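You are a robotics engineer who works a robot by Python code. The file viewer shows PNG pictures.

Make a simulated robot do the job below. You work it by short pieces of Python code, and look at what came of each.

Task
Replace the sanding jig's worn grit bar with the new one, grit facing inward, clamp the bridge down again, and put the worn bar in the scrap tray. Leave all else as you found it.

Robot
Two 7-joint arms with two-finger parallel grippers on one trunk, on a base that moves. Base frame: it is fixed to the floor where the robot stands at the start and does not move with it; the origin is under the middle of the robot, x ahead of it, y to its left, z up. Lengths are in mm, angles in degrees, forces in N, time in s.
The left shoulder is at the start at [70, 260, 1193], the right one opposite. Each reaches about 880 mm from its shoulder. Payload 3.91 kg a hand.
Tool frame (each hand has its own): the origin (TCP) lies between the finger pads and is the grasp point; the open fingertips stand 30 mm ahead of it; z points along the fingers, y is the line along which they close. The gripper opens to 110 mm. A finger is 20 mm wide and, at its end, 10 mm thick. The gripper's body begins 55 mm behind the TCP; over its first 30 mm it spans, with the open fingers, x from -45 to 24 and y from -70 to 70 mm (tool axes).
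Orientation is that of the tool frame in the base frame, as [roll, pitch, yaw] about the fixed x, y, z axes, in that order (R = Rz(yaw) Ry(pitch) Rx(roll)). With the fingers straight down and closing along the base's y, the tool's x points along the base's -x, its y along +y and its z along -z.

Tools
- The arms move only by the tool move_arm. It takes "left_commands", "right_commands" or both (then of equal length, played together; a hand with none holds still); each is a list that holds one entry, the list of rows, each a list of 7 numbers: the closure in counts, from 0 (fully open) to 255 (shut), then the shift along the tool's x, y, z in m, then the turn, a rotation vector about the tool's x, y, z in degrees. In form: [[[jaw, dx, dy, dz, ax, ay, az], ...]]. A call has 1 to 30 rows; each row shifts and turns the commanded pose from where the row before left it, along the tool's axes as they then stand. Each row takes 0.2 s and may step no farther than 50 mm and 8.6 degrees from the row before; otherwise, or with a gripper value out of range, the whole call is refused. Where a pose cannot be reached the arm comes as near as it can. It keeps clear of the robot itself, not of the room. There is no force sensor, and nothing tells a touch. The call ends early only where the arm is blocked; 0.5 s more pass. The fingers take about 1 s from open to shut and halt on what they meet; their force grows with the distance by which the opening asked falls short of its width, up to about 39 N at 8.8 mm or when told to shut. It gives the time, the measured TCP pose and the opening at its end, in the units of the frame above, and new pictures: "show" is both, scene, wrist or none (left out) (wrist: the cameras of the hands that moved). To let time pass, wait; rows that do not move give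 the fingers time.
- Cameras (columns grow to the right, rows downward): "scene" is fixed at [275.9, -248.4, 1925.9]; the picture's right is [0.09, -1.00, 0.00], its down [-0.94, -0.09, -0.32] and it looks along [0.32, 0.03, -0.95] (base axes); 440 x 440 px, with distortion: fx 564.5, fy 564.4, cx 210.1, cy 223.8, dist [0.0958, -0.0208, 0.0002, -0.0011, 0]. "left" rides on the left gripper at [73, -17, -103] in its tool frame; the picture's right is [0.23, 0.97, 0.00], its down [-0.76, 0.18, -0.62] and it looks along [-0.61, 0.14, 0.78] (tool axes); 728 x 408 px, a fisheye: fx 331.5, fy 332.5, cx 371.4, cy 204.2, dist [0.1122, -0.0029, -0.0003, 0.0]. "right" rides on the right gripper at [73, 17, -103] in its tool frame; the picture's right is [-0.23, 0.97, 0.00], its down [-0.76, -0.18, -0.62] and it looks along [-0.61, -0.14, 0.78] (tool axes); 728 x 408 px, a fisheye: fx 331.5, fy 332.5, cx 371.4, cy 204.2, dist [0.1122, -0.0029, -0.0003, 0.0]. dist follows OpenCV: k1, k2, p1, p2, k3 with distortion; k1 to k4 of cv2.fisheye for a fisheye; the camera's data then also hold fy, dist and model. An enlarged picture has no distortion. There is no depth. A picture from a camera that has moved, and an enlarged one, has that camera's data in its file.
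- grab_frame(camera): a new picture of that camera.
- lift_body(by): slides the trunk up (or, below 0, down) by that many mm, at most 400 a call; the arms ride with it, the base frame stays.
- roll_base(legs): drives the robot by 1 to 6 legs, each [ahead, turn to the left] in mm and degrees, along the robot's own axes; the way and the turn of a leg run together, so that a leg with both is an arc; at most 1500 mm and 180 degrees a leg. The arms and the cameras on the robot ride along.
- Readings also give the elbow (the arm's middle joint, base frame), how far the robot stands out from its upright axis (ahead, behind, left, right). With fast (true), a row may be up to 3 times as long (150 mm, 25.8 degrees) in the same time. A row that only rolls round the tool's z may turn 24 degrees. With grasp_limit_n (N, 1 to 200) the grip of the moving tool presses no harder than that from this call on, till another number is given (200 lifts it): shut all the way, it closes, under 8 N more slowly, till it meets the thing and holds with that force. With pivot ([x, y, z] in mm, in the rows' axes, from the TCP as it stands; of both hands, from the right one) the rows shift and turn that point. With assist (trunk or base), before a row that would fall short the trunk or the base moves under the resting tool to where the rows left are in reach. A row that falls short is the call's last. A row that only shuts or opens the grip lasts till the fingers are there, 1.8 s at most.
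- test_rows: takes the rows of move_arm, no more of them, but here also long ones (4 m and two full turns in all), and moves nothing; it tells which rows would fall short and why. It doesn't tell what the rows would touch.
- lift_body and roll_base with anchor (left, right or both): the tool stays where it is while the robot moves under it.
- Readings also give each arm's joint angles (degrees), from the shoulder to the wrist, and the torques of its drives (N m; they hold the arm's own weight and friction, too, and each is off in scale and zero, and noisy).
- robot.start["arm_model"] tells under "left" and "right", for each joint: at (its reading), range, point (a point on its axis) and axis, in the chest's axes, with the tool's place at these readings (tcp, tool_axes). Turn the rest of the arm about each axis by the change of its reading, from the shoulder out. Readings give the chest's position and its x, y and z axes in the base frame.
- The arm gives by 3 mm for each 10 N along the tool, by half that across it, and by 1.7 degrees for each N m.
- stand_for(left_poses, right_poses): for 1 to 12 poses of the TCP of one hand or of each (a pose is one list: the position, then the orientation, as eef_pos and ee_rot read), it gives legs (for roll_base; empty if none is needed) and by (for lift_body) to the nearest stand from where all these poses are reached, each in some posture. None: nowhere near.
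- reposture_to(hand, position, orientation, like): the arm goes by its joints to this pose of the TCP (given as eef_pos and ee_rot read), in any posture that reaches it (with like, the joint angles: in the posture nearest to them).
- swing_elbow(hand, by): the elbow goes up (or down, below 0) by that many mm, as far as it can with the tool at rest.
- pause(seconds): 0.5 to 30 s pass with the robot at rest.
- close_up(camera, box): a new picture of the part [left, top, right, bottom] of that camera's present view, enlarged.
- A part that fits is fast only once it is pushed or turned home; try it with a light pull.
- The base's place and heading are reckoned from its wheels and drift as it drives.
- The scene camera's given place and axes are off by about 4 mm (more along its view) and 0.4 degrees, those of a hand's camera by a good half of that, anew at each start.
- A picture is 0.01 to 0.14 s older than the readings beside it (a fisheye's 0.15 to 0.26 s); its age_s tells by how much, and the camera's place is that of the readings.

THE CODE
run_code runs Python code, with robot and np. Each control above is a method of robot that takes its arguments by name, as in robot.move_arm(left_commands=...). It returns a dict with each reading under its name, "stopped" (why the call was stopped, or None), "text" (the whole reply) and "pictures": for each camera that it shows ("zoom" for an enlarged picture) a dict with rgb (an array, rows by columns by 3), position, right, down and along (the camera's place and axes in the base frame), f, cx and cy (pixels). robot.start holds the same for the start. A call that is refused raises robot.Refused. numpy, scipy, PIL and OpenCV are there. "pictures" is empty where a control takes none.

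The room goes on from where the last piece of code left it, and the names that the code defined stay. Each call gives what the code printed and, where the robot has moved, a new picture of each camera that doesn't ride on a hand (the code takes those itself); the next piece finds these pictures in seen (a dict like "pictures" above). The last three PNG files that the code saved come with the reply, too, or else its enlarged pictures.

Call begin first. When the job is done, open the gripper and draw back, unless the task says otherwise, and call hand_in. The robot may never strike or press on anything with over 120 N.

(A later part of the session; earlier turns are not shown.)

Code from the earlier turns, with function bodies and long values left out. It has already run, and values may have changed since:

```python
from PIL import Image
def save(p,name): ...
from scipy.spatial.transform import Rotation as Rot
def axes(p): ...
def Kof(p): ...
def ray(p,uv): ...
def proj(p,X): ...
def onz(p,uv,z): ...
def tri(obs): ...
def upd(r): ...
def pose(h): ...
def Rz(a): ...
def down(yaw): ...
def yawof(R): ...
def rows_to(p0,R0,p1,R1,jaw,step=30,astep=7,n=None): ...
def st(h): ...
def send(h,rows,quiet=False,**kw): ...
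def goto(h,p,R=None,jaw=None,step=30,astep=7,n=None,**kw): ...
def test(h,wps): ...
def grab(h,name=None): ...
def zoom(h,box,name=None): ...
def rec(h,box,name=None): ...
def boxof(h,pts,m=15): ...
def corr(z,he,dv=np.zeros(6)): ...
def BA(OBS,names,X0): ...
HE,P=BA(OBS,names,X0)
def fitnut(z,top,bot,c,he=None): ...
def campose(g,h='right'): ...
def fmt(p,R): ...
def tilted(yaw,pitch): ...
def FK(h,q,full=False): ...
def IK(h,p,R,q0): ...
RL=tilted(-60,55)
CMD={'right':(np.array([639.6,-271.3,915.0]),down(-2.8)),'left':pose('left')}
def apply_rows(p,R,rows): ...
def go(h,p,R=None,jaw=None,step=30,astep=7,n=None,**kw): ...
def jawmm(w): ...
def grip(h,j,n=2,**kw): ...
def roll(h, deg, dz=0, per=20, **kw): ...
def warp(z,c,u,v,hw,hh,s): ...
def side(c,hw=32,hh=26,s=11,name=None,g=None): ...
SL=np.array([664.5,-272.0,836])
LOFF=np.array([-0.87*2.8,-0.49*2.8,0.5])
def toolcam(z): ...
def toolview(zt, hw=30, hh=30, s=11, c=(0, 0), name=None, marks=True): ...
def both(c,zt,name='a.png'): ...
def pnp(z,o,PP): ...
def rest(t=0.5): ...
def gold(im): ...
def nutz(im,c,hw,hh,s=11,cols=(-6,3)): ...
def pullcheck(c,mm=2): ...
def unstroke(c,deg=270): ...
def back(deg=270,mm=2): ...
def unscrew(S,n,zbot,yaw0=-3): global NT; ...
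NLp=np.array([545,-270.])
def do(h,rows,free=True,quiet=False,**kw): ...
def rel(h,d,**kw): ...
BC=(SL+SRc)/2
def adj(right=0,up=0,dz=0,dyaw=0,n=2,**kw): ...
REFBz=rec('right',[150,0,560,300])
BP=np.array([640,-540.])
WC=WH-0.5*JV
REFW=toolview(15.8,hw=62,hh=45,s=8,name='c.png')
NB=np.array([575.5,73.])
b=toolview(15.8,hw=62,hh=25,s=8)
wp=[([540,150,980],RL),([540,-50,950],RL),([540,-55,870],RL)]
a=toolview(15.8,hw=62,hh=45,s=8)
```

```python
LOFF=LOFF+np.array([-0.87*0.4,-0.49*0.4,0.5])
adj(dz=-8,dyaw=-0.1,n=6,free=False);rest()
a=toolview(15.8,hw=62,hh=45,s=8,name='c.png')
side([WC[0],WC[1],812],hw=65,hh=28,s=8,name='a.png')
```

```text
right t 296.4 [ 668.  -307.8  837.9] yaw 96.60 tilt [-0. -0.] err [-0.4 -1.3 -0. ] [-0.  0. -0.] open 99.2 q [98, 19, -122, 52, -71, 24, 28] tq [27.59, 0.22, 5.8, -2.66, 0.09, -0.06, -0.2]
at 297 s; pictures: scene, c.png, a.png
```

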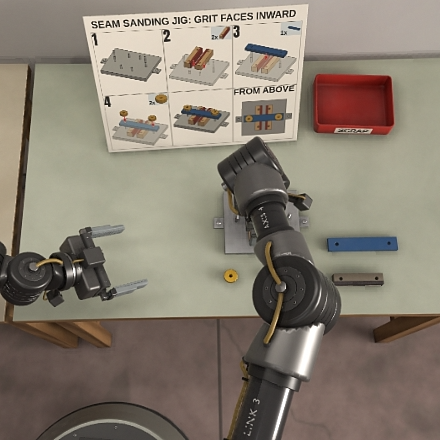

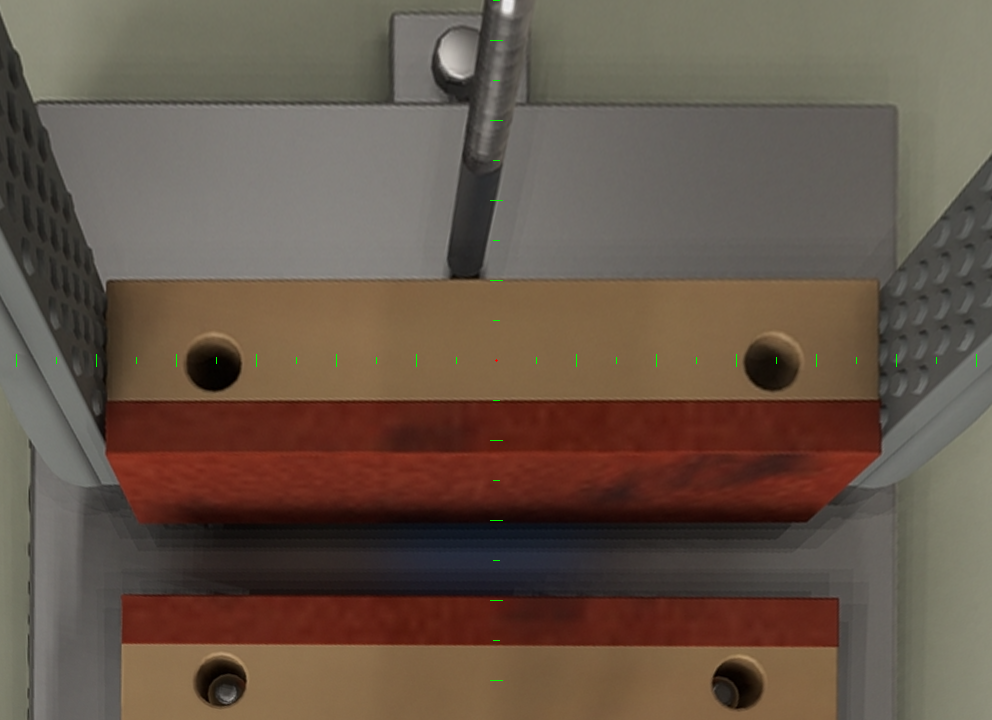

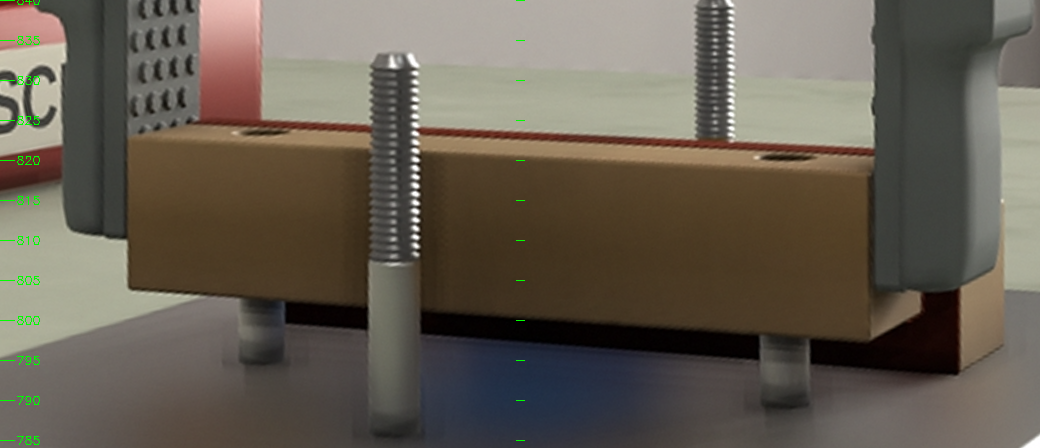

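```python
adj(dz=-12,n=6,free=False);grip('right',255,n=2,free=False,quiet=True);rest()
a=side([WC[0],WC[1],808],hw=65,hh=24,s=8)
adj(dz=1.5,n=1,free=False,quiet=True); grip('right',0,n=1); rel('right',[0,0,30],step=8); rest()
b=side([WC[0],WC[1],808],hw=65,hh=24,s=8)
Image.fromarray(np.vstack([a,b])).save('a.png')
toolview(CMD['right'][0][2]-812.2,hw=62,hh=45,s=8,c=(15,0),name='c.png')
```

```text
right t 298.3 [ 667.6 -306.1  828.9] yaw 96.60 tilt [0.09 0.11] err [-0.8  0.4  3. ] [ 0.1 -0.1 -0. ] open 99.2 q [97, 19, -122, 51, -70, 24, 28] tq [25.6, 2.11, 4.5, -3.0, 0.28, -0.6, -0.28]
right t 300.5 [ 668. -308.  829.] yaw 96.50 tilt [ 0.14 -0.39] err [-0.4 -1.5  1.6] [-0.4 -0.1 -0.1] open 110.1 q [97, 19, -122, 51, -70, 23, 28] tq [28.53, -0.18, 5.83, -1.84, 0.05, 0.14, -0.21]
right t 301.6 [ 667.6 -306.4  857.6] yaw 96.60 tilt [ 0.24 -0.37] err [-0.7  0.6 -0.4] [-0.3 -0.2  0. ] open 110.1 q [100, 19, -122, 52, -73, 24, 28] tq [28.29, -0.08, 5.2, -2.66, 0.01, 0.21, -0.23]
at 302 s; pictures: scene, a.png, c.png
```

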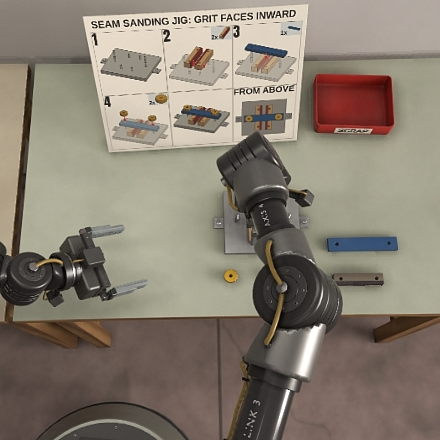

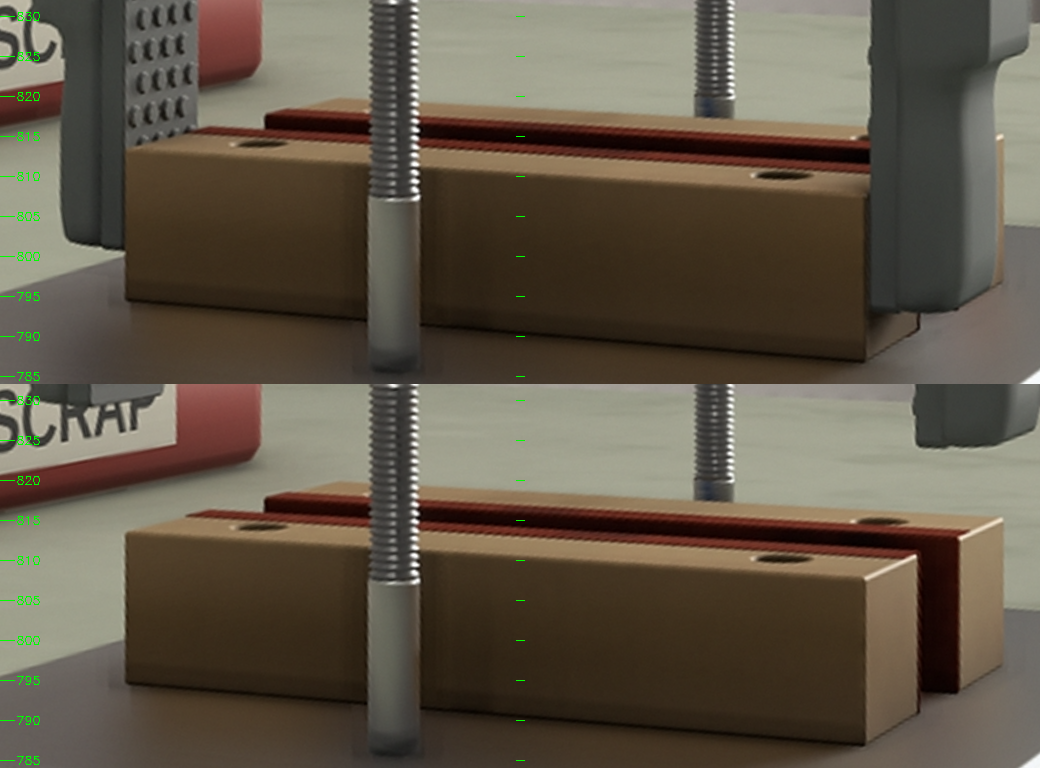

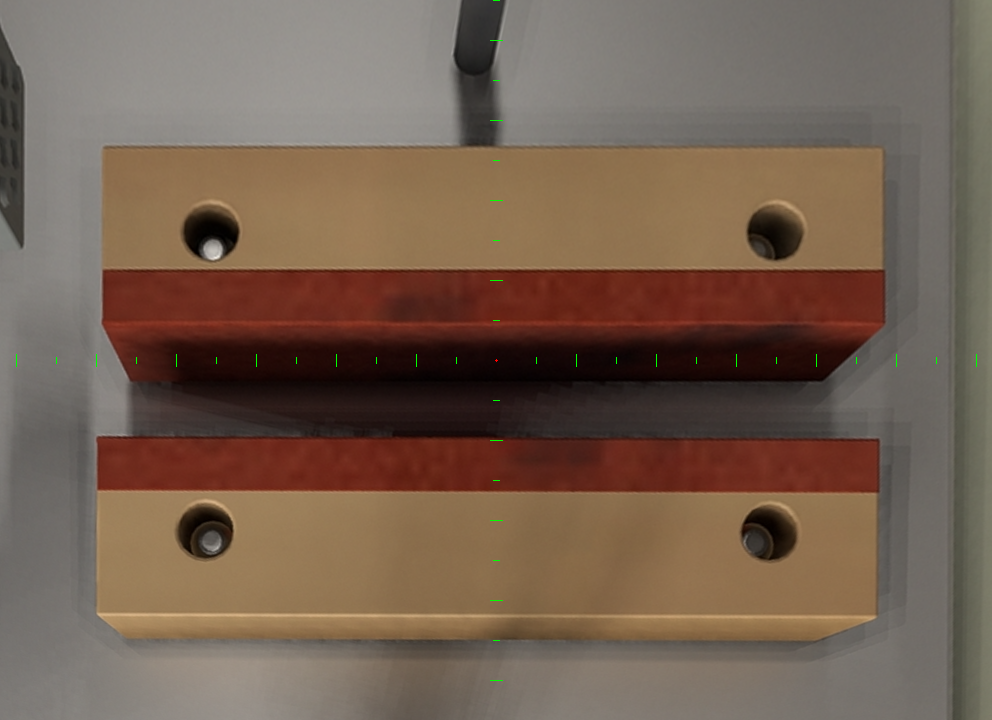

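```python
go('right',[668,-307,895]); go('right',[*BP,890],down(96.6),jaw=jawmm(50)); go('right',[*BP,835],step=20); rest()
a=toolview(835-790.5,hw=35,hh=65,s=6); Image.fromarray(a).save('c.png')
```

```text
right t 302.9 [ 667.2 -306.5  894.6] yaw 96.60 tilt [ 0.24 -0.37] err [-0.8  0.5 -0.4] [-0.2 -0.1  0. ] open 110.1 q [104, 19, -122, 52, -76, 26, 27] tq [27.29, -0.77, 5.76, -2.98, 0.05, 0.16, -0.2]
right t 305.1 [ 640.1 -540.4  890.4] yaw 96.70 tilt [-0.01  0.1 ] err [ 0.1 -0.4  0.4] [0.1 0.  0.1] open 50.2 q [101, 28, -146, 30, -70, 48, -1] tq [26.3, -1.59, 3.18, -4.35, 0.0, 0.14, -0.17]
right t 306.1 [ 638.8 -541.7  833.4] yaw 96.70 tilt [0. 0.] err [-1.2 -1.7 -1.6] [-0.  -0.   0.1] open 50.2 q [95, 29, -142, 29, -65, 44, 1] tq [25.92, 0.21, 3.44, -4.08, 0.2, -0.02, -0.27]
at 307 s; pictures: scene, c.png
```

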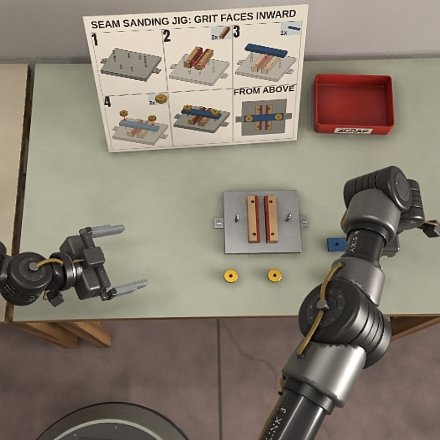

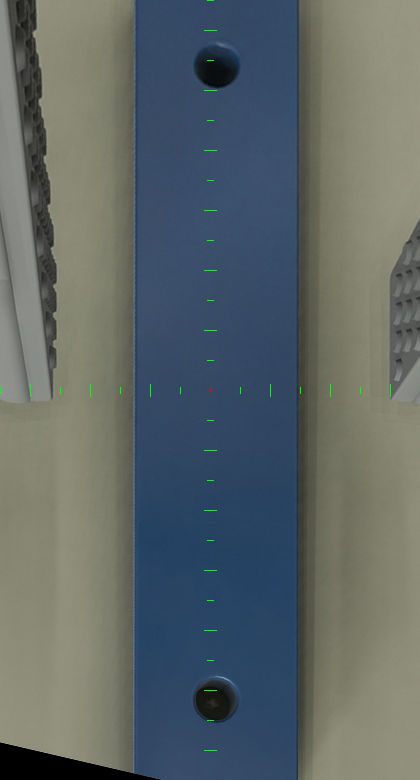

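```python
adj(right=1.2,up=1.0,dz=812.8-CMD['right'][0][2],n=5); rest()
a=toolview(22.2,hw=35,hh=65,s=6); Image.fromarray(a).save('c.png')
```

```text
right t 307.8 [ 640.3 -540.1  813. ] yaw 96.70 tilt [0. 0.] err [-0.4 -0.6  0.2] [-0. -0.  0.] open 50.2 q [92, 29, -141, 28, -63, 44, 2] tq [25.78, -0.2, 3.5, -3.99, 0.17, 0.02, -0.22]
at 308 s; pictures: scene, c.png
```

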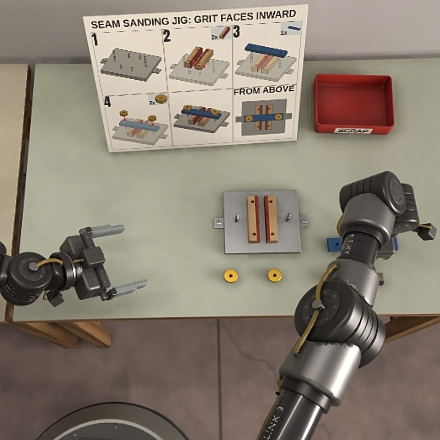

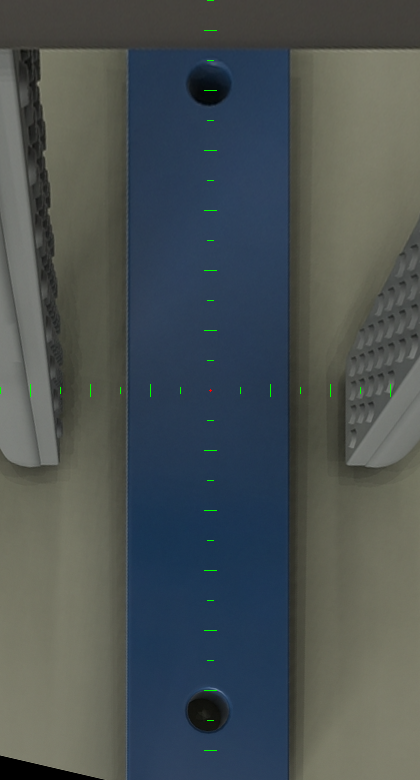

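```python
adj(up=-0.5,dz=-0.4,n=1,quiet=True); grip('right',255,n=1,free=False); rel('right',[0,0,20],step=7); go('right',[*BP,895]);
go('right',[670,-325.7,895],down(96.6)); go('right',[670,-325.7,872],down(96.6),step=8); rest()
def bridgeviews(name='c.png'):
    z=toolcam(rec('right',[150,0,560,300])); zr=toolcam(REFBz)
    a=warp(z,np.array([10,0,22.2]),np.array([0,-1.,0]),np.array([-1.,0,0]),45,65,7); b=warp(zr,np.array([10,0,22.2]),np.array([0,-1.,0]),np.array([-1.,0,0]),45,65,7)
    Image.fromarray(np.hstack([a,((a.astype(int)+b)//2).astype('u1')])).save(name)
bridgeviews()
side([BC[0],BC[1],835],hw=50,hh=24,s=9,name='a.png')
```

```text
right t 309.7 [ 641.4 -539.4  811.3] yaw 96.70 tilt [ 0.01 -0.1 ] err [ 0.8  0.8 -1.3] [-0.1 -0.   0. ] open 27.4 q [92, 28, -142, 27, -63, 45, 3] tq [26.07, 0.1, 2.87, -4.34, 0.2, 0.06, -0.25]
right t 310.8 [ 641.  -540.1  832.3] yaw 96.70 tilt [ 0.01 -0.1 ] err [ 0.4  0.1 -0.3] [-0.1 -0.   0. ] open 27.4 q [95, 29, -142, 29, -65, 44, 2] tq [27.03, 0.29, 3.02, -4.17, 0.02, 0.18, -0.22]
right t 311.8 [ 638.9 -538.9  894.9] yaw 96.70 tilt [ 0.01 -0.1 ] err [-1.1  1.1 -0.1] [-0.1 -0.   0. ] open 27.4 q [102, 29, -145, 31, -70, 47, -1] tq [26.69, -1.35, 3.13, -4.74, 0.04, 0.15, -0.23]
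right t 314.0 [ 671.8 -326.   895.8] yaw 96.60 tilt [-0.02  0.2 ] err [ 1.8 -0.3  0.8] [0.2 0.  0. ] open 27.4 q [104, 19, -125, 49, -75, 29, 24] tq [27.57, -0.08, 6.05, -2.92, 0.21, 0.25, -0.28]
right t 314.9 [ 671.2 -324.1  871.9] yaw 96.60 tilt [-0.02  0.2 ] err [ 1.2  1.6 -0.1] [0.2 0.  0. ] open 27.4 q [101, 19, -124, 50, -73, 27, 25] tq [28.32, 0.7, 6.07, -2.64, 0.17, 0.11, -0.18]
at 315 s; pictures: scene, c.png, a.png
```

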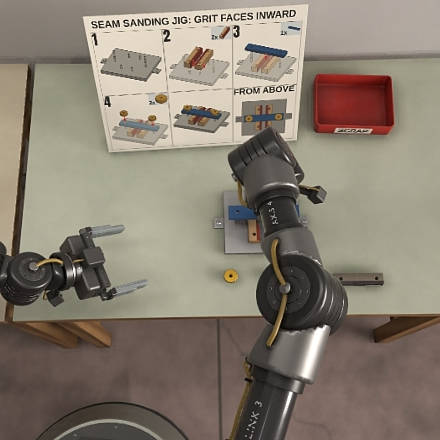

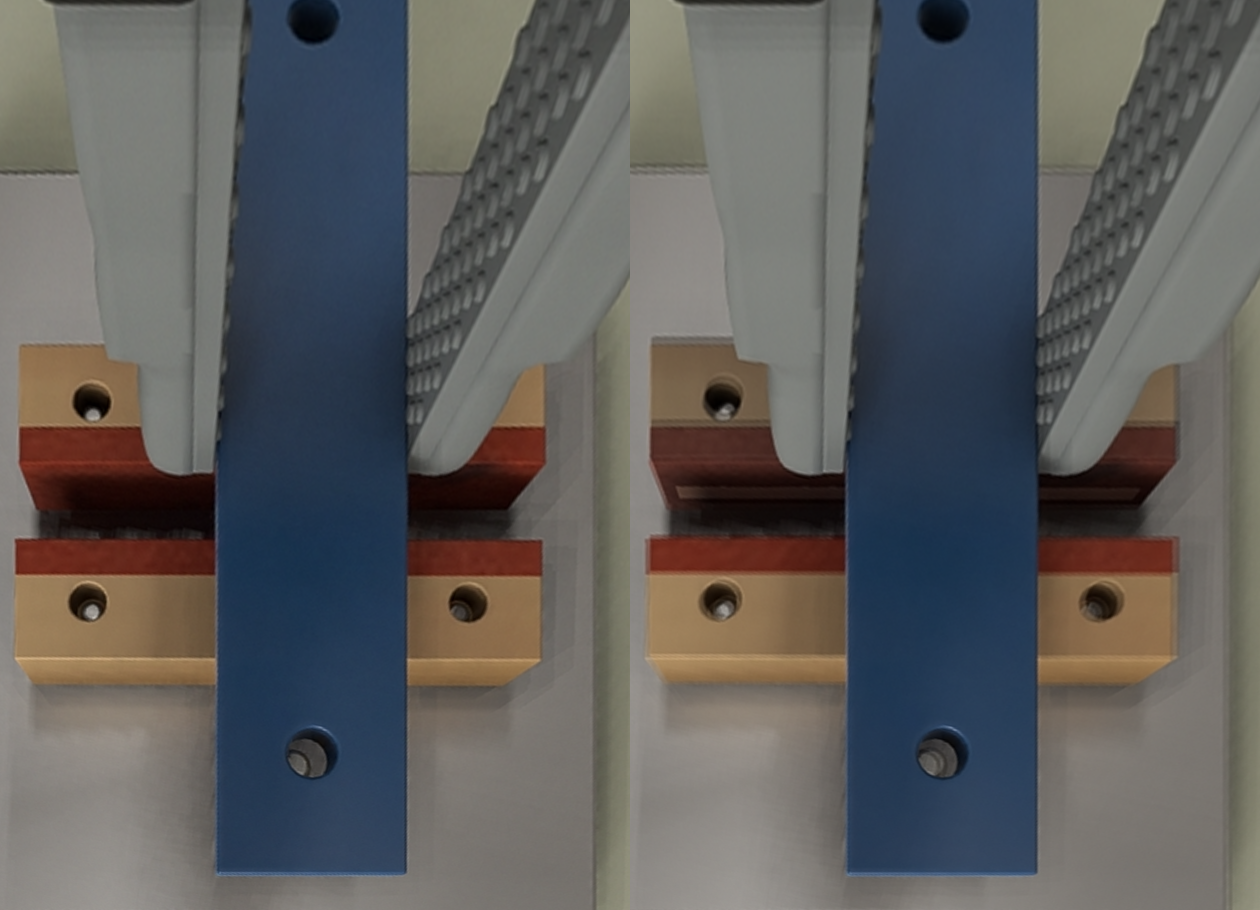

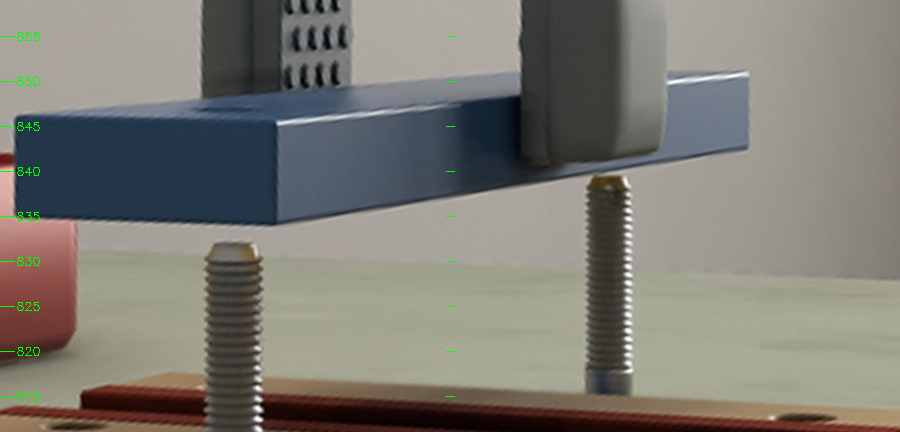

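```python
adj(right=-1.1,up=-0.4,dz=-1.0,n=2); rest()
bridgeviews()
side([BC[0],BC[1],835],hw=50,hh=24,s=9,name='a.png')
```

```text
right t 316.1 [ 669.2 -327.2  871.6] yaw 96.60 tilt [-0.02  0.2 ] err [-0.2 -1.5  0.6] [0.1 0.  0. ] open 27.4 q [101, 20, -124, 50, -73, 27, 25] tq [27.9, 0.09, 5.81, -2.45, 0.22, 0.12, -0.18]
at 317 s; pictures: scene, c.png, a.png
```

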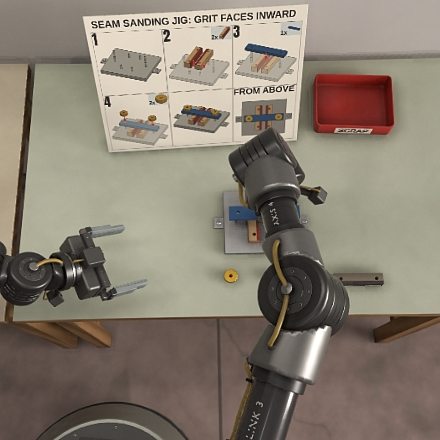

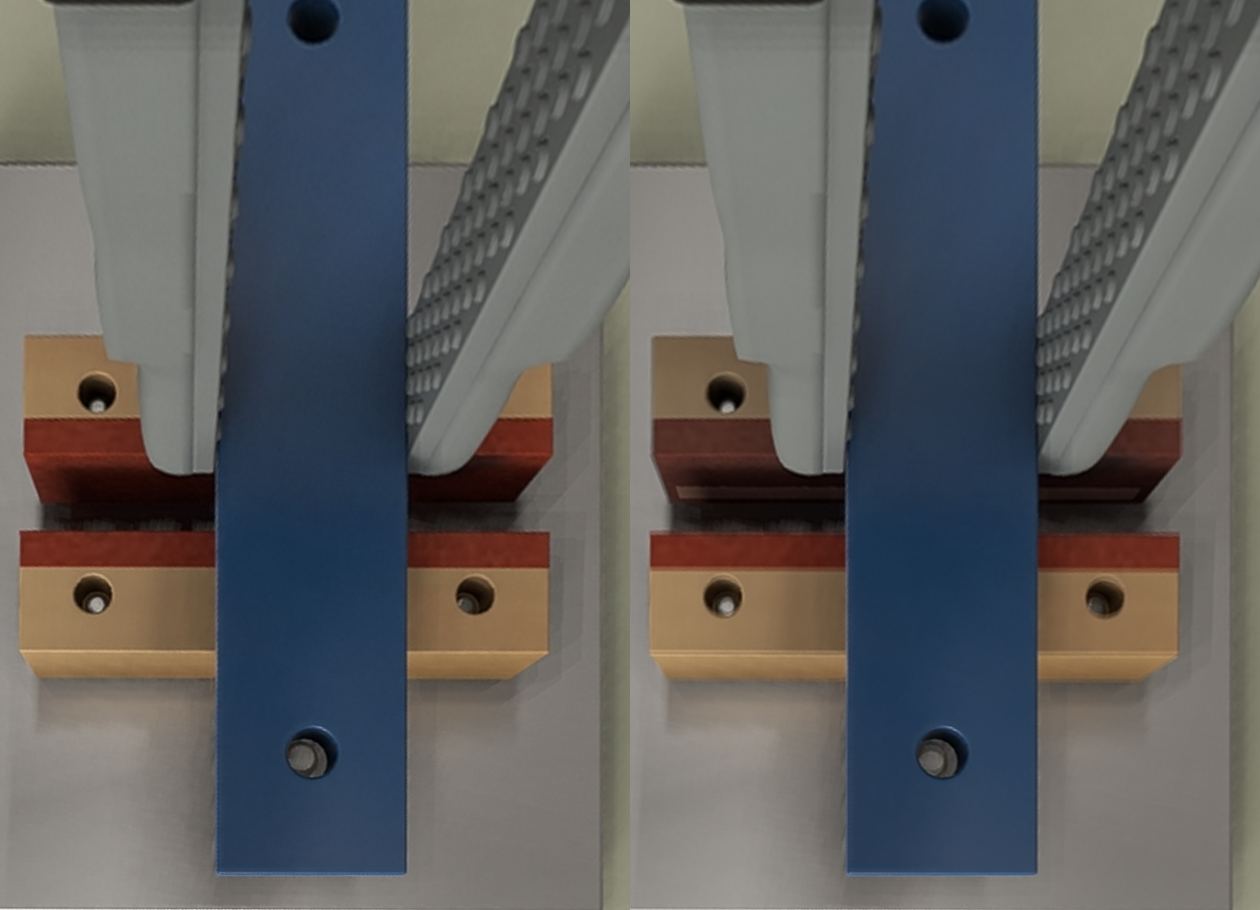

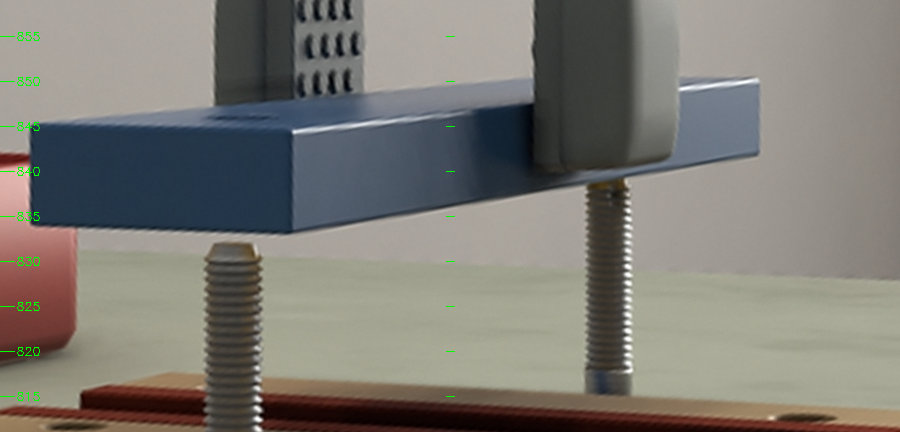

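```python
adj(right=0.3,up=0.4,dz=-7,n=6,free=False); rest()
toolview(22.2,hw=35,hh=65,s=6,name='c.png')
side([BC[0],BC[1],830],hw=50,hh=24,s=9,name='a.png')
```

```text
right t 318.2 [ 670.1 -326.6  864.1] yaw 96.60 tilt [-0.02  0.2 ] err [ 0.5 -0.8 -0.1] [ 0.1  0.  -0. ] open 27.4 q [100, 20, -123, 50, -73, 27, 25] tq [28.73, -0.39, 5.84, -2.98, 0.18, -0.02, -0.19]
at 319 s; pictures: scene, c.png, a.png
```

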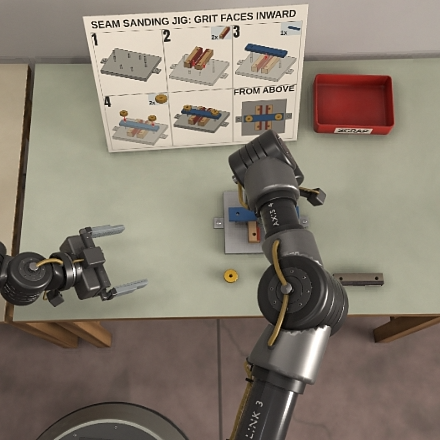

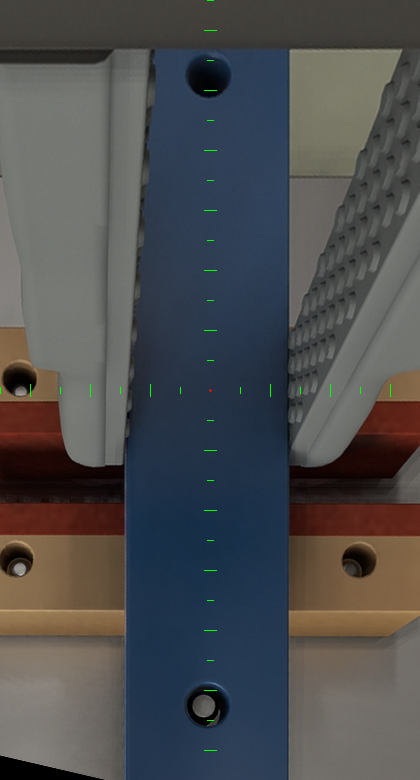

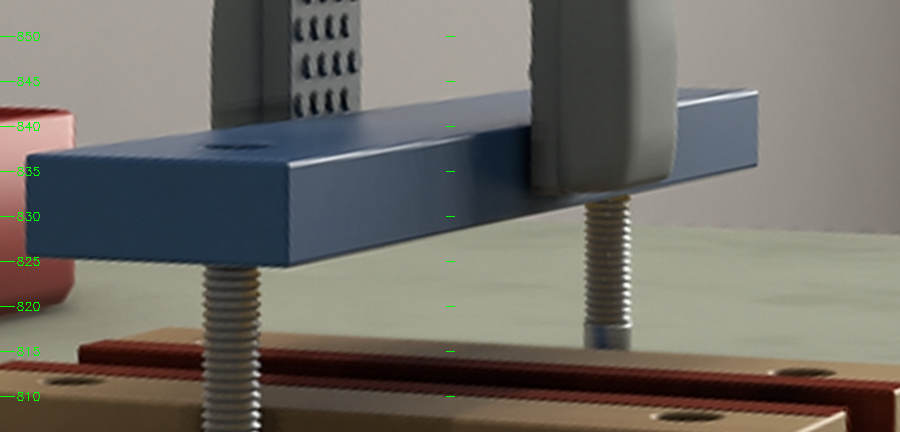

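```python
adj(dz=-20.8,n=10,free=False); grip('right',255,n=2,free=False,quiet=True); rest()
a=side([BC[0],BC[1],820],hw=50,hh=22,s=9)
adj(dz=1.0,n=1,free=False,quiet=True); grip('right',jawmm(50),n=1); rel('right',[0,0,40],step=10); rest()
b=side([BC[0],BC[1],820],hw=50,hh=22,s=9); Image.fromarray(np.vstack([a,b])).save('a.png')
go('right',[*NLp,890],down(180),jaw=jawmm(45)); go('right',[*NLp,860],down(270)); go('right',[*NLp,835],down(270),step=15); rest()
toolview(835-794.3,hw=30,hh=26,name='c.png')
```

```text
right t 321.1 [ 668.7 -325.9  845. ] yaw 96.60 tilt [0.09 0.11] err [-0.9 -0.1  1.6] [ 0.  -0.1 -0. ] open 27.4 q [98, 20, -123, 50, -71, 25, 25] tq [26.03, -0.34, 4.8, -2.95, 0.22, 0.2, -0.26]
right t 323.2 [ 669.  -326.   844.7] yaw 96.60 tilt [-0.01  0.1 ] err [-0.6 -0.2  0.3] [-0. -0.  0.] open 50.0 q [98, 20, -123, 50, -71, 26, 25] tq [27.63, -0.27, 5.63, -2.05, 0.11, 0.17, -0.19]
right t 324.4 [ 670.2 -324.9  885. ] yaw 96.60 tilt [0.08 0.21] err [0.8 1.  0.5] [ 0.1 -0.1 -0. ] open 50.0 q [102, 20, -123, 50, -75, 27, 24] tq [27.84, -0.48, 5.48, -2.68, -0.03, 0.24, -0.27]
right t 327.8 [ 544.1 -270.9  889.5] yaw -179.90 tilt [ 0.  -0.1] err [-0.9 -0.9 -0.5] [-0.1 -0.   0.1] open 45.3 q [114, 30, -125, 100, -64, 16, -24] tq [22.99, -1.43, 7.38, -2.11, 0.05, 0.21, -0.17]
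right t 330.9 [ 545.  -269.3  858.1] yaw -90.40 tilt [-0.1 -0.1] err [ 0.   0.7 -1.9] [-0.1  0.1 -0.4] open 45.3 q [110, 30, -127, 99, -62, 14, -113] tq [23.56, -0.7, 8.1, -1.49, 0.18, 0.05, -0.23]
right t 331.6 [ 544.5 -271.6  835. ] yaw -90.40 tilt [-0.2 -0.1] err [-0.5 -1.6  0. ] [-0.1  0.2 -0.4] open 45.3 q [108, 30, -127, 98, -60, 12, -114] tq [23.05, -0.22, 7.9, -0.76, 0.18, 0.12, -0.15]
at 332 s; pictures: scene, a.png, c.png
```

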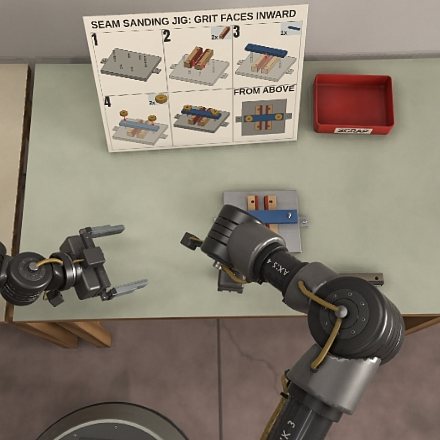

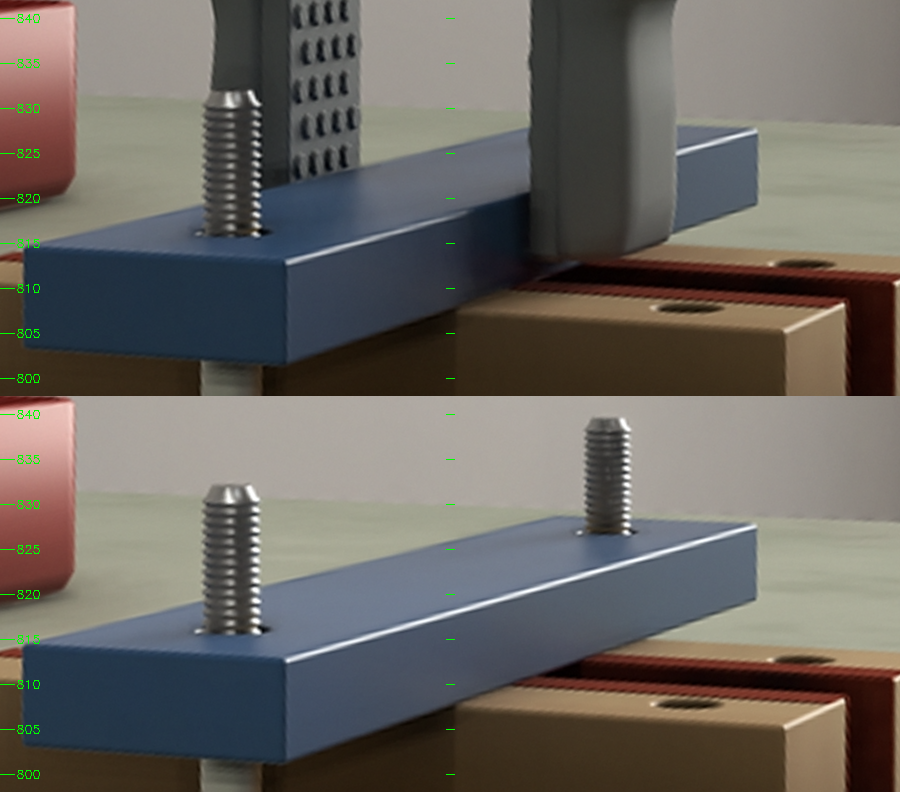

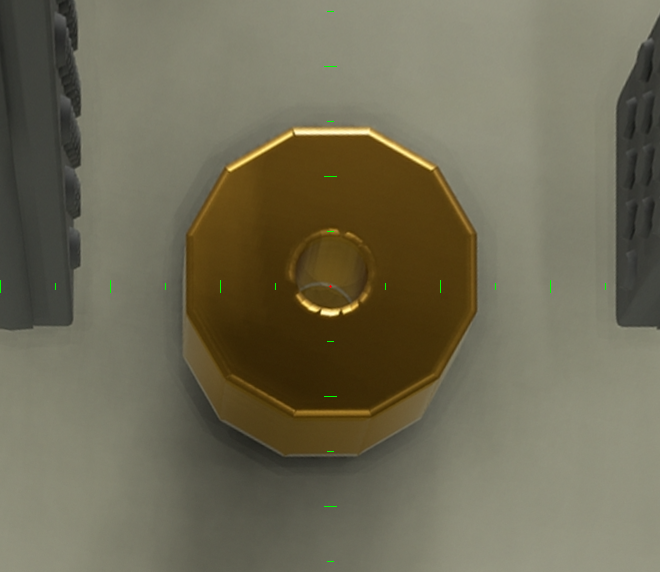

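```python
adj(up=1.2,right=0.2,dyaw=0.3,dz=813.0-CMD['right'][0][2],n=5); rest()
Image.fromarray(np.hstack([side([*NLp,792],hw=30,hh=24),toolview(18.5,hw=30,hh=24)])).save('a.png')
```

```text
right t 333.5 [ 544.7 -270.2  812.6] yaw -89.80 tilt [-0.1 -0. ] err [ 0.1  1.6 -0.4] [0. 0. 0.] open 45.3 q [105, 29, -128, 97, -59, 10, -115] tq [23.46, -0.72, 7.46, -1.1, 0.17, 0.06, -0.2]
at 334 s; pictures: scene, a.png
```

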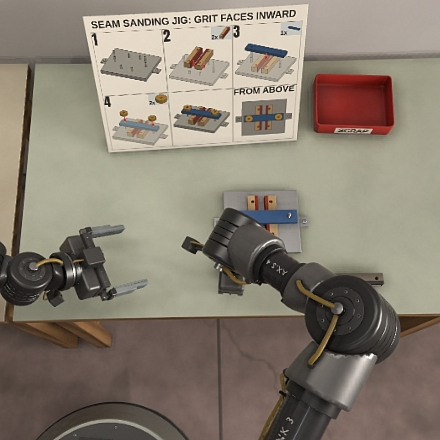

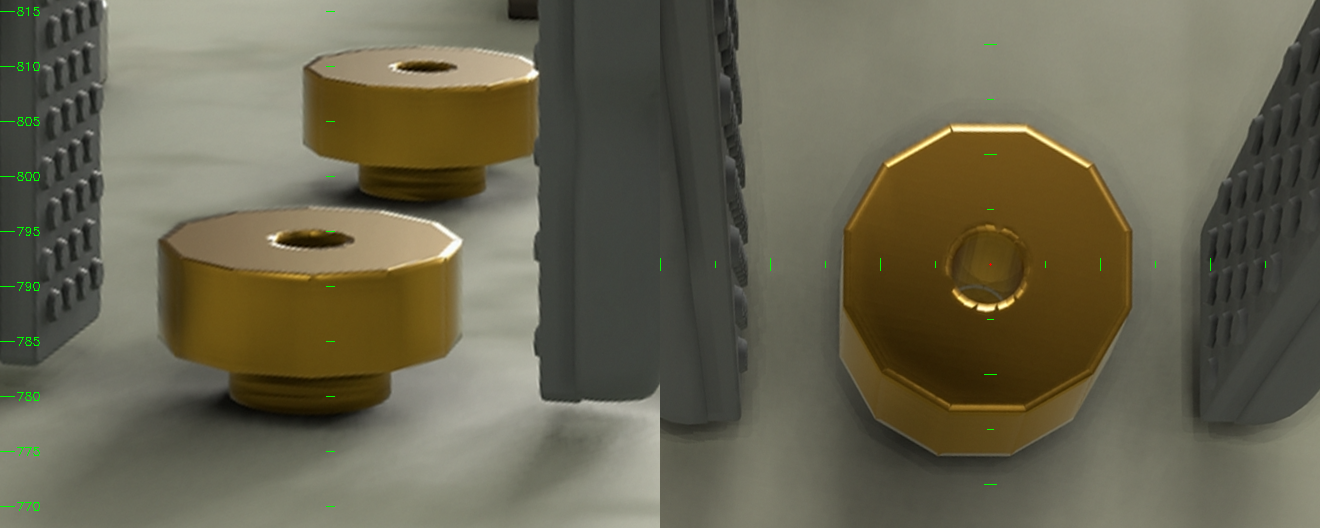

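```python
grip('right',255,n=1,free=False); rel('right',[0,0,20],step=7); go('right',[*NLp,895],down(267)); go('right',[SL[0],SL[1],895],down(267)); go('right',[SL[0],SL[1],874],down(267),step=7); rest()
Image.fromarray(np.hstack([side([SL[0],SL[1],840],hw=30,hh=24),toolview(18.5,hw=30,hh=24)])).save('a.png')
ZN=rec('right',[130,0,600,300],'b.png')
```

```text
right t 334.7 [ 544.8 -270.5  812.5] yaw -89.80 tilt [-0.1 -0. ] err [ 0.2  0.7 -0.4] [0. 0. 0.] open 26.1 q [105, 29, -128, 97, -59, 10, -115] tq [23.31, -0.94, 7.58, -0.91, 0.14, 0.08, -0.27]
right t 335.7 [ 546.3 -270.6  832.5] yaw -89.80 tilt [-0.1 -0. ] err [ 1.7  0.6 -0.4] [0. 0. 0.] open 26.1 q [107, 30, -127, 97, -60, 11, -114] tq [23.97, 0.0, 7.94, -1.78, 0.03, 0.21, -0.32]
right t 336.8 [ 543.  -271.6  894.8] yaw -92.80 tilt [-0.  -0.1] err [-2.  -1.6 -0.2] [-0.1  0.   0.2] open 26.1 q [114, 31, -124, 100, -65, 16, -111] tq [22.73, -2.48, 7.43, -1.75, 0.06, 0.26, -0.25]
right t 338.3 [ 665.2 -273.1  896. ] yaw -93.30 tilt [-0.3   0.02] err [ 0.7 -1.1  1. ] [ 0.   0.3 -0.3] open 26.1 q [107, 15, -130, 58, -67, 32, -133] tq [26.86, -0.06, 5.63, -3.56, 0.15, 0.16, -0.29]
right t 339.6 [ 664.5 -271.4  874. ] yaw -93.30 tilt [-0.3   0.02] err [ 0.   0.6 -0. ] [ 0.   0.3 -0.3] open 26.1 q [105, 15, -130, 58, -66, 31, -132] tq [27.56, 0.33, 5.92, -2.81, 0.16, 0.11, -0.24]
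at 340 s; pictures: scene, a.png, b.png
```

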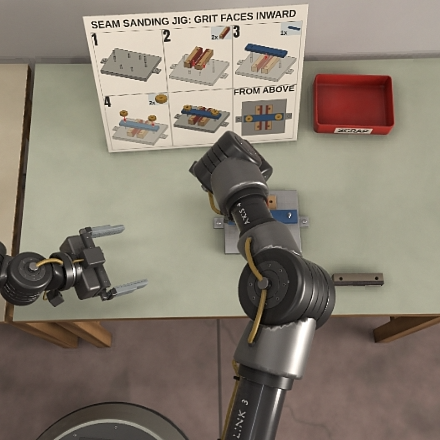

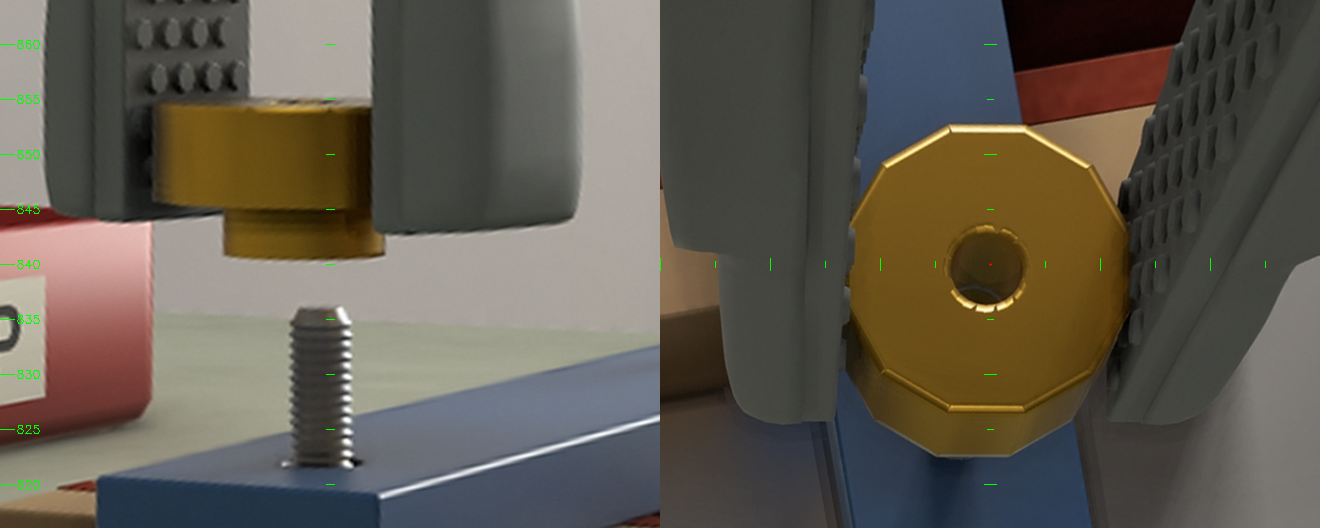

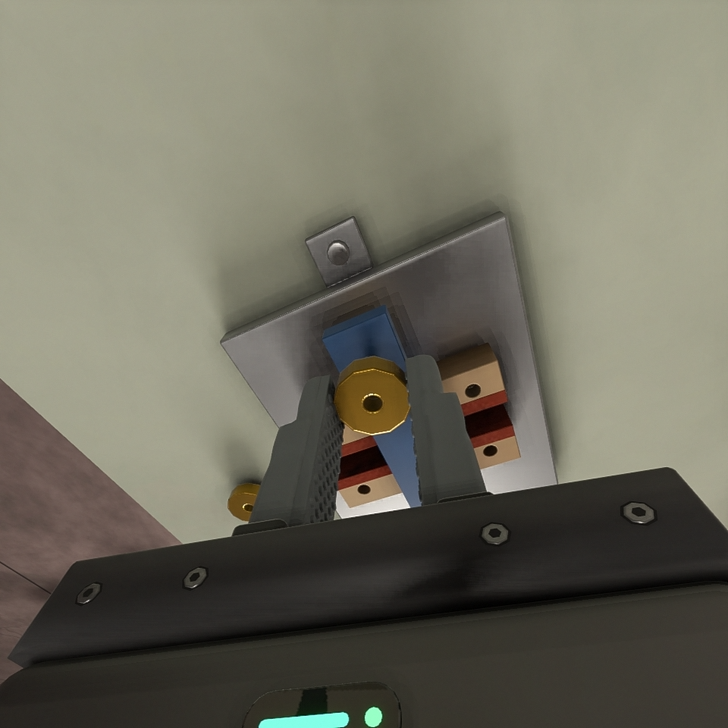

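```python
def tcp_from_pnp(z,o):
    q,dv=pnp(z,o,P); p,R=campose(z); return p+dv[:3],Rot.from_rotvec(dv[3:],degrees=True)*R
p_,R_=tcp_from_pnp(ZN,dict(pnL=(221,343),pfL=(503,214),wf=(473,391),gf=(490,451),gn=(363,490)))
print(fmt(p_,R_),'nut bottom centre',p_+R_.apply([0.1,0.2,32.6]),'stud',P['sL'])
rel('right',[-1.2,-0.9,-1.5],n=2); rest()
Image.fromarray(np.hstack([side([SL[0],SL[1],840],hw=30,hh=24),toolview(18.5,hw=30,hh=24)])).save('a.png')
```

```text
pnp dv [ 2.18 -1.63 -0.86  0.69  1.27 -0.84] rms 1.0237233327908828
[ 668.1 -272.6  873.7] yaw -94.04 tilt [-1.45  0.67] nut bottom centre [ 667.44 -272.1   841.06] stud [ 664.56 -272.06  836.41]
right t 340.8 [ 662.8 -272.6  872.6] yaw -93.30 tilt [-0.3   0.02] err [-0.5  0.1  0.1] [ 0.   0.2 -0.2] open 26.1 q [105, 16, -130, 59, -66, 30, -132] tq [27.22, 0.68, 6.21, -2.83, 0.22, 0.08, -0.25]
at 341 s; pictures: scene, a.png
```

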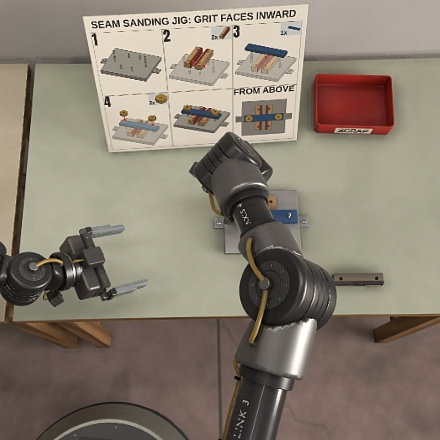

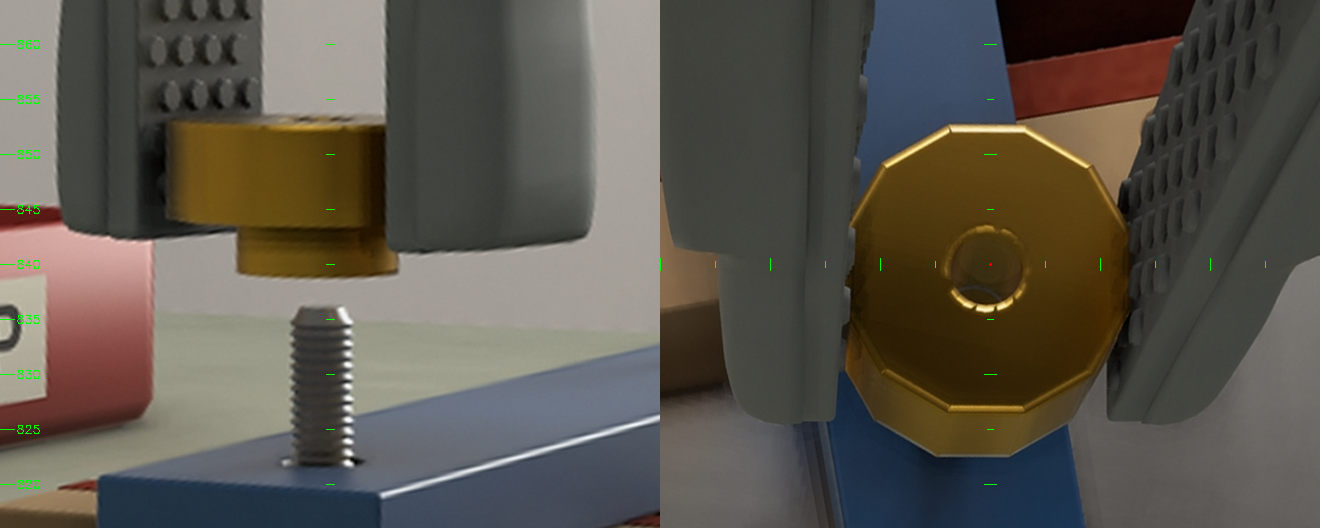

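```python
rel('right',[-0.5,0.2,0],n=1,free=False,quiet=True); rel('right',[0,0,-7],n=7,free=False); rest()
Image.fromarray(np.hstack([side([SL[0],SL[1],838],hw=30,hh=24),toolview(18.5,hw=30,hh=24)])).save('a.png')
```

```text
right t 343.3 [ 662.3 -272.8  865.8] yaw -93.30 tilt [-0.2   0.01] err [-0.3 -0.3  0.3] [ 0.   0.  -0.1] open 26.1 q [104, 16, -130, 59, -65, 30, -132] tq [27.18, 0.11, 5.81, -3.08, -0.03, 0.51, -0.29]
at 344 s; pictures: scene, a.png
```

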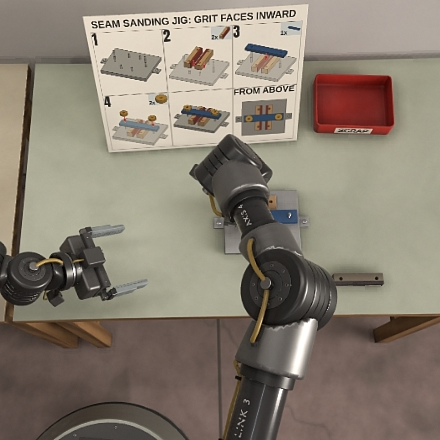

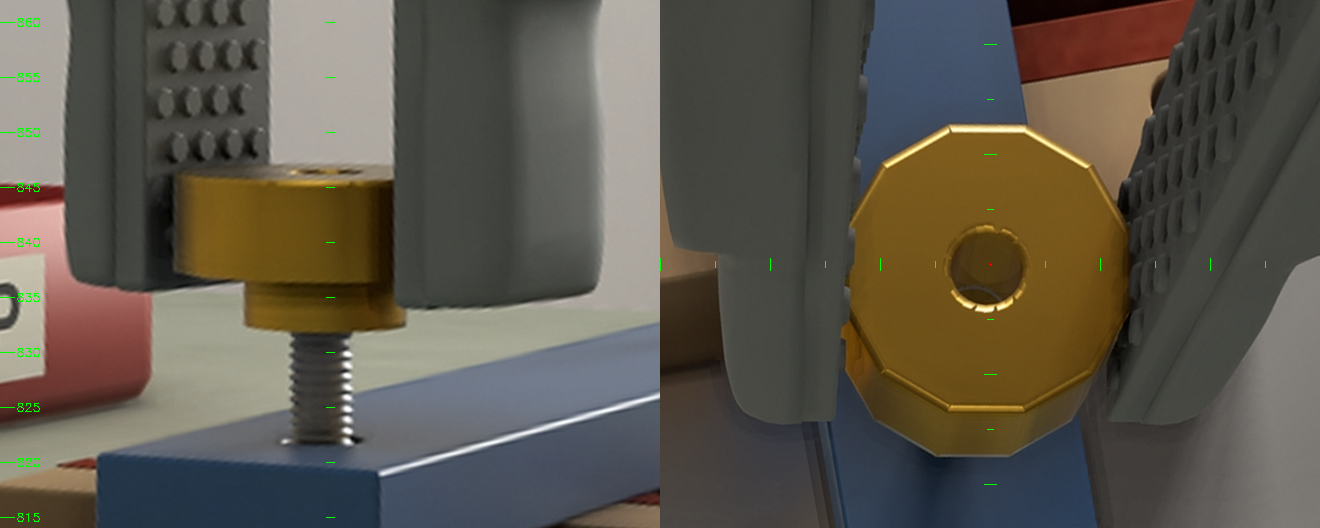

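```python
rel('right',[0.3,0.2,-8.2],n=6,free=False); rest()
c=[SL[0],SL[1],832]
a=side(c,hw=22,hh=16); print(nutz(a,c,22,16))
roll('right',-180,dz=-0.5,per=12,free=False); rest()
b=side(c,hw=22,hh=16); print(nutz(b,c,22,16))
rel('right',[0,0,3.5],n=2,free=False); rest()
d=side(c,hw=22,hh=16); print(nutz(d,c,22,16))
Image.fromarray(np.hstack([a,b,d])).save('a.png')
```

```text
right t 345.2 [ 662.3 -273.6  858. ] yaw -93.30 tilt [-0.2   0.01] err [-0.6 -1.3  0.7] [ 0.   0.  -0.1] open 26.1 q [103, 16, -130, 58, -64, 29, -132] tq [25.0, -1.56, 5.67, -1.97, -0.19, 1.12, -0.24]
(np.float64(839.8181818181819), np.float64(825.0909090909091))
right t 349.1 [ 662.9 -272.4  857.4] yaw 86.80 tilt [ 0.3  -0.02] err [-0.  -0.1  0.6] [-0.  -0.5 -0. ] open 26.1 q [99, 17, -116, 54, -76, 20, 40] tq [24.97, 1.44, 5.43, -1.13, -0.33, 0.2, -0.18]
(np.float64(839.2727272727273), np.float64(824.5454545454545))
right t 350.4 [ 662.9 -272.4  857.5] yaw 86.90 tilt [ 0.1  -0.01] err [-0.  -0.1 -2.8] [-0.  -0.3  0.1] open 26.1 q [101, 17, -121, 56, -72, 24, 43] tq [31.05, 0.53, 6.37, -2.42, -0.42, 0.32, -0.24]
(np.float64(839.2727272727273), np.float64(824.6363636363636))
at 351 s; pictures: scene, a.png
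```

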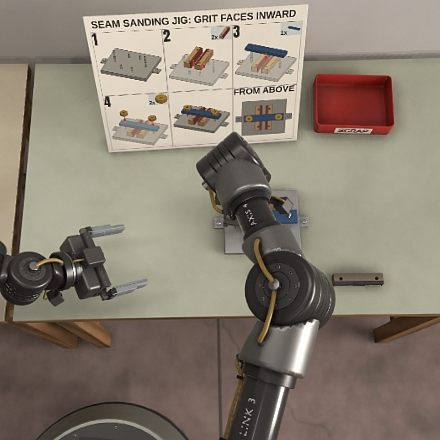

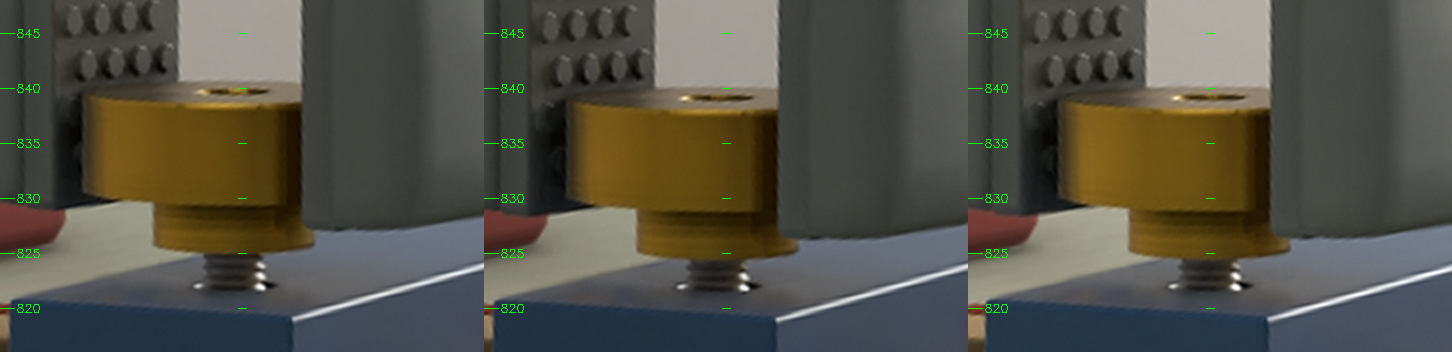

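```python
rel('right',[0,0,-2.8],n=2,free=False,quiet=True); roll('right',-90,dz=-0.25,per=12,free=False)
def instroke(S,zbot,deg=270,yaw=267):
    grip('right',jawmm(42),n=1,quiet=True)
    y=yawof(CMD['right'][1]); y=y if y>-60 else y+360
    roll('right',yaw-y,per=23,quiet=True)
    go('right',[S[0],S[1],854.5+(zbot-821.5)],down(yaw),n=2,quiet=True); rest()
    t=toolview(18.5,hw=20,hh=16)
    grip('right',255,n=1,free=False,quiet=True); roll('right',-deg,dz=-deg/360,per=12,free=False); rest()
    return t
SLc=np.array([663.3,-272.2]); zb=824.35; ims=[]
for k in range(3):
    t=instroke(SLc,zb); zb-=0.75; ims.append(np.vstack([t,side(c,hw=20,hh=16)]))
Image.fromarray(np.hstack(ims)).save('a.png')
```

```text
right t 353.6 [ 664.3 -272.8  857.6] yaw -3.10 tilt [ 0.09 -0.11] err [ 1.4 -0.5  0.3] [-0.1 -0.2  0.1] open 26.1 q [99, 17, -118, 54, -74, 21, 131] tq [26.8, 0.7, 5.98, -1.23, -0.44, 0.4, -0.25]
right t 364.3 [ 664.  -271.9  856.5] yaw -2.80 tilt [-0. -0.] err [ 0.1  0.4 -0.2] [-0.  -0.   0.2] open 26.2 q [99, 17, -118, 54, -74, 22, 131] tq [29.42, -0.3, 6.34, -2.63, 0.2, 0.04, -0.32]
right t 375.3 [ 663.5 -273.2  855.7] yaw -3.00 tilt [ 0.1  -0.01] err [ 0.5 -0.8 -0.3] [-0.  -0.1 -0. ] open 26.2 q [98, 17, -116, 53, -75, 20, 130] tq [27.3, 0.92, 5.77, -1.89, -0.56, 0.47, -0.15]
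right t 386.1 [ 662.6 -271.7  855.8] yaw -2.80 tilt [-0. -0.] err [-0.7  0.1  0.2] [ 0.  -0.   0.2] open 26.1 q [98, 17, -117, 54, -74, 21, 130] tq [29.35, 0.08, 7.08, -1.92, 0.44, 0.12, -0.15]
at 387 s; pictures: scene, a.png
```

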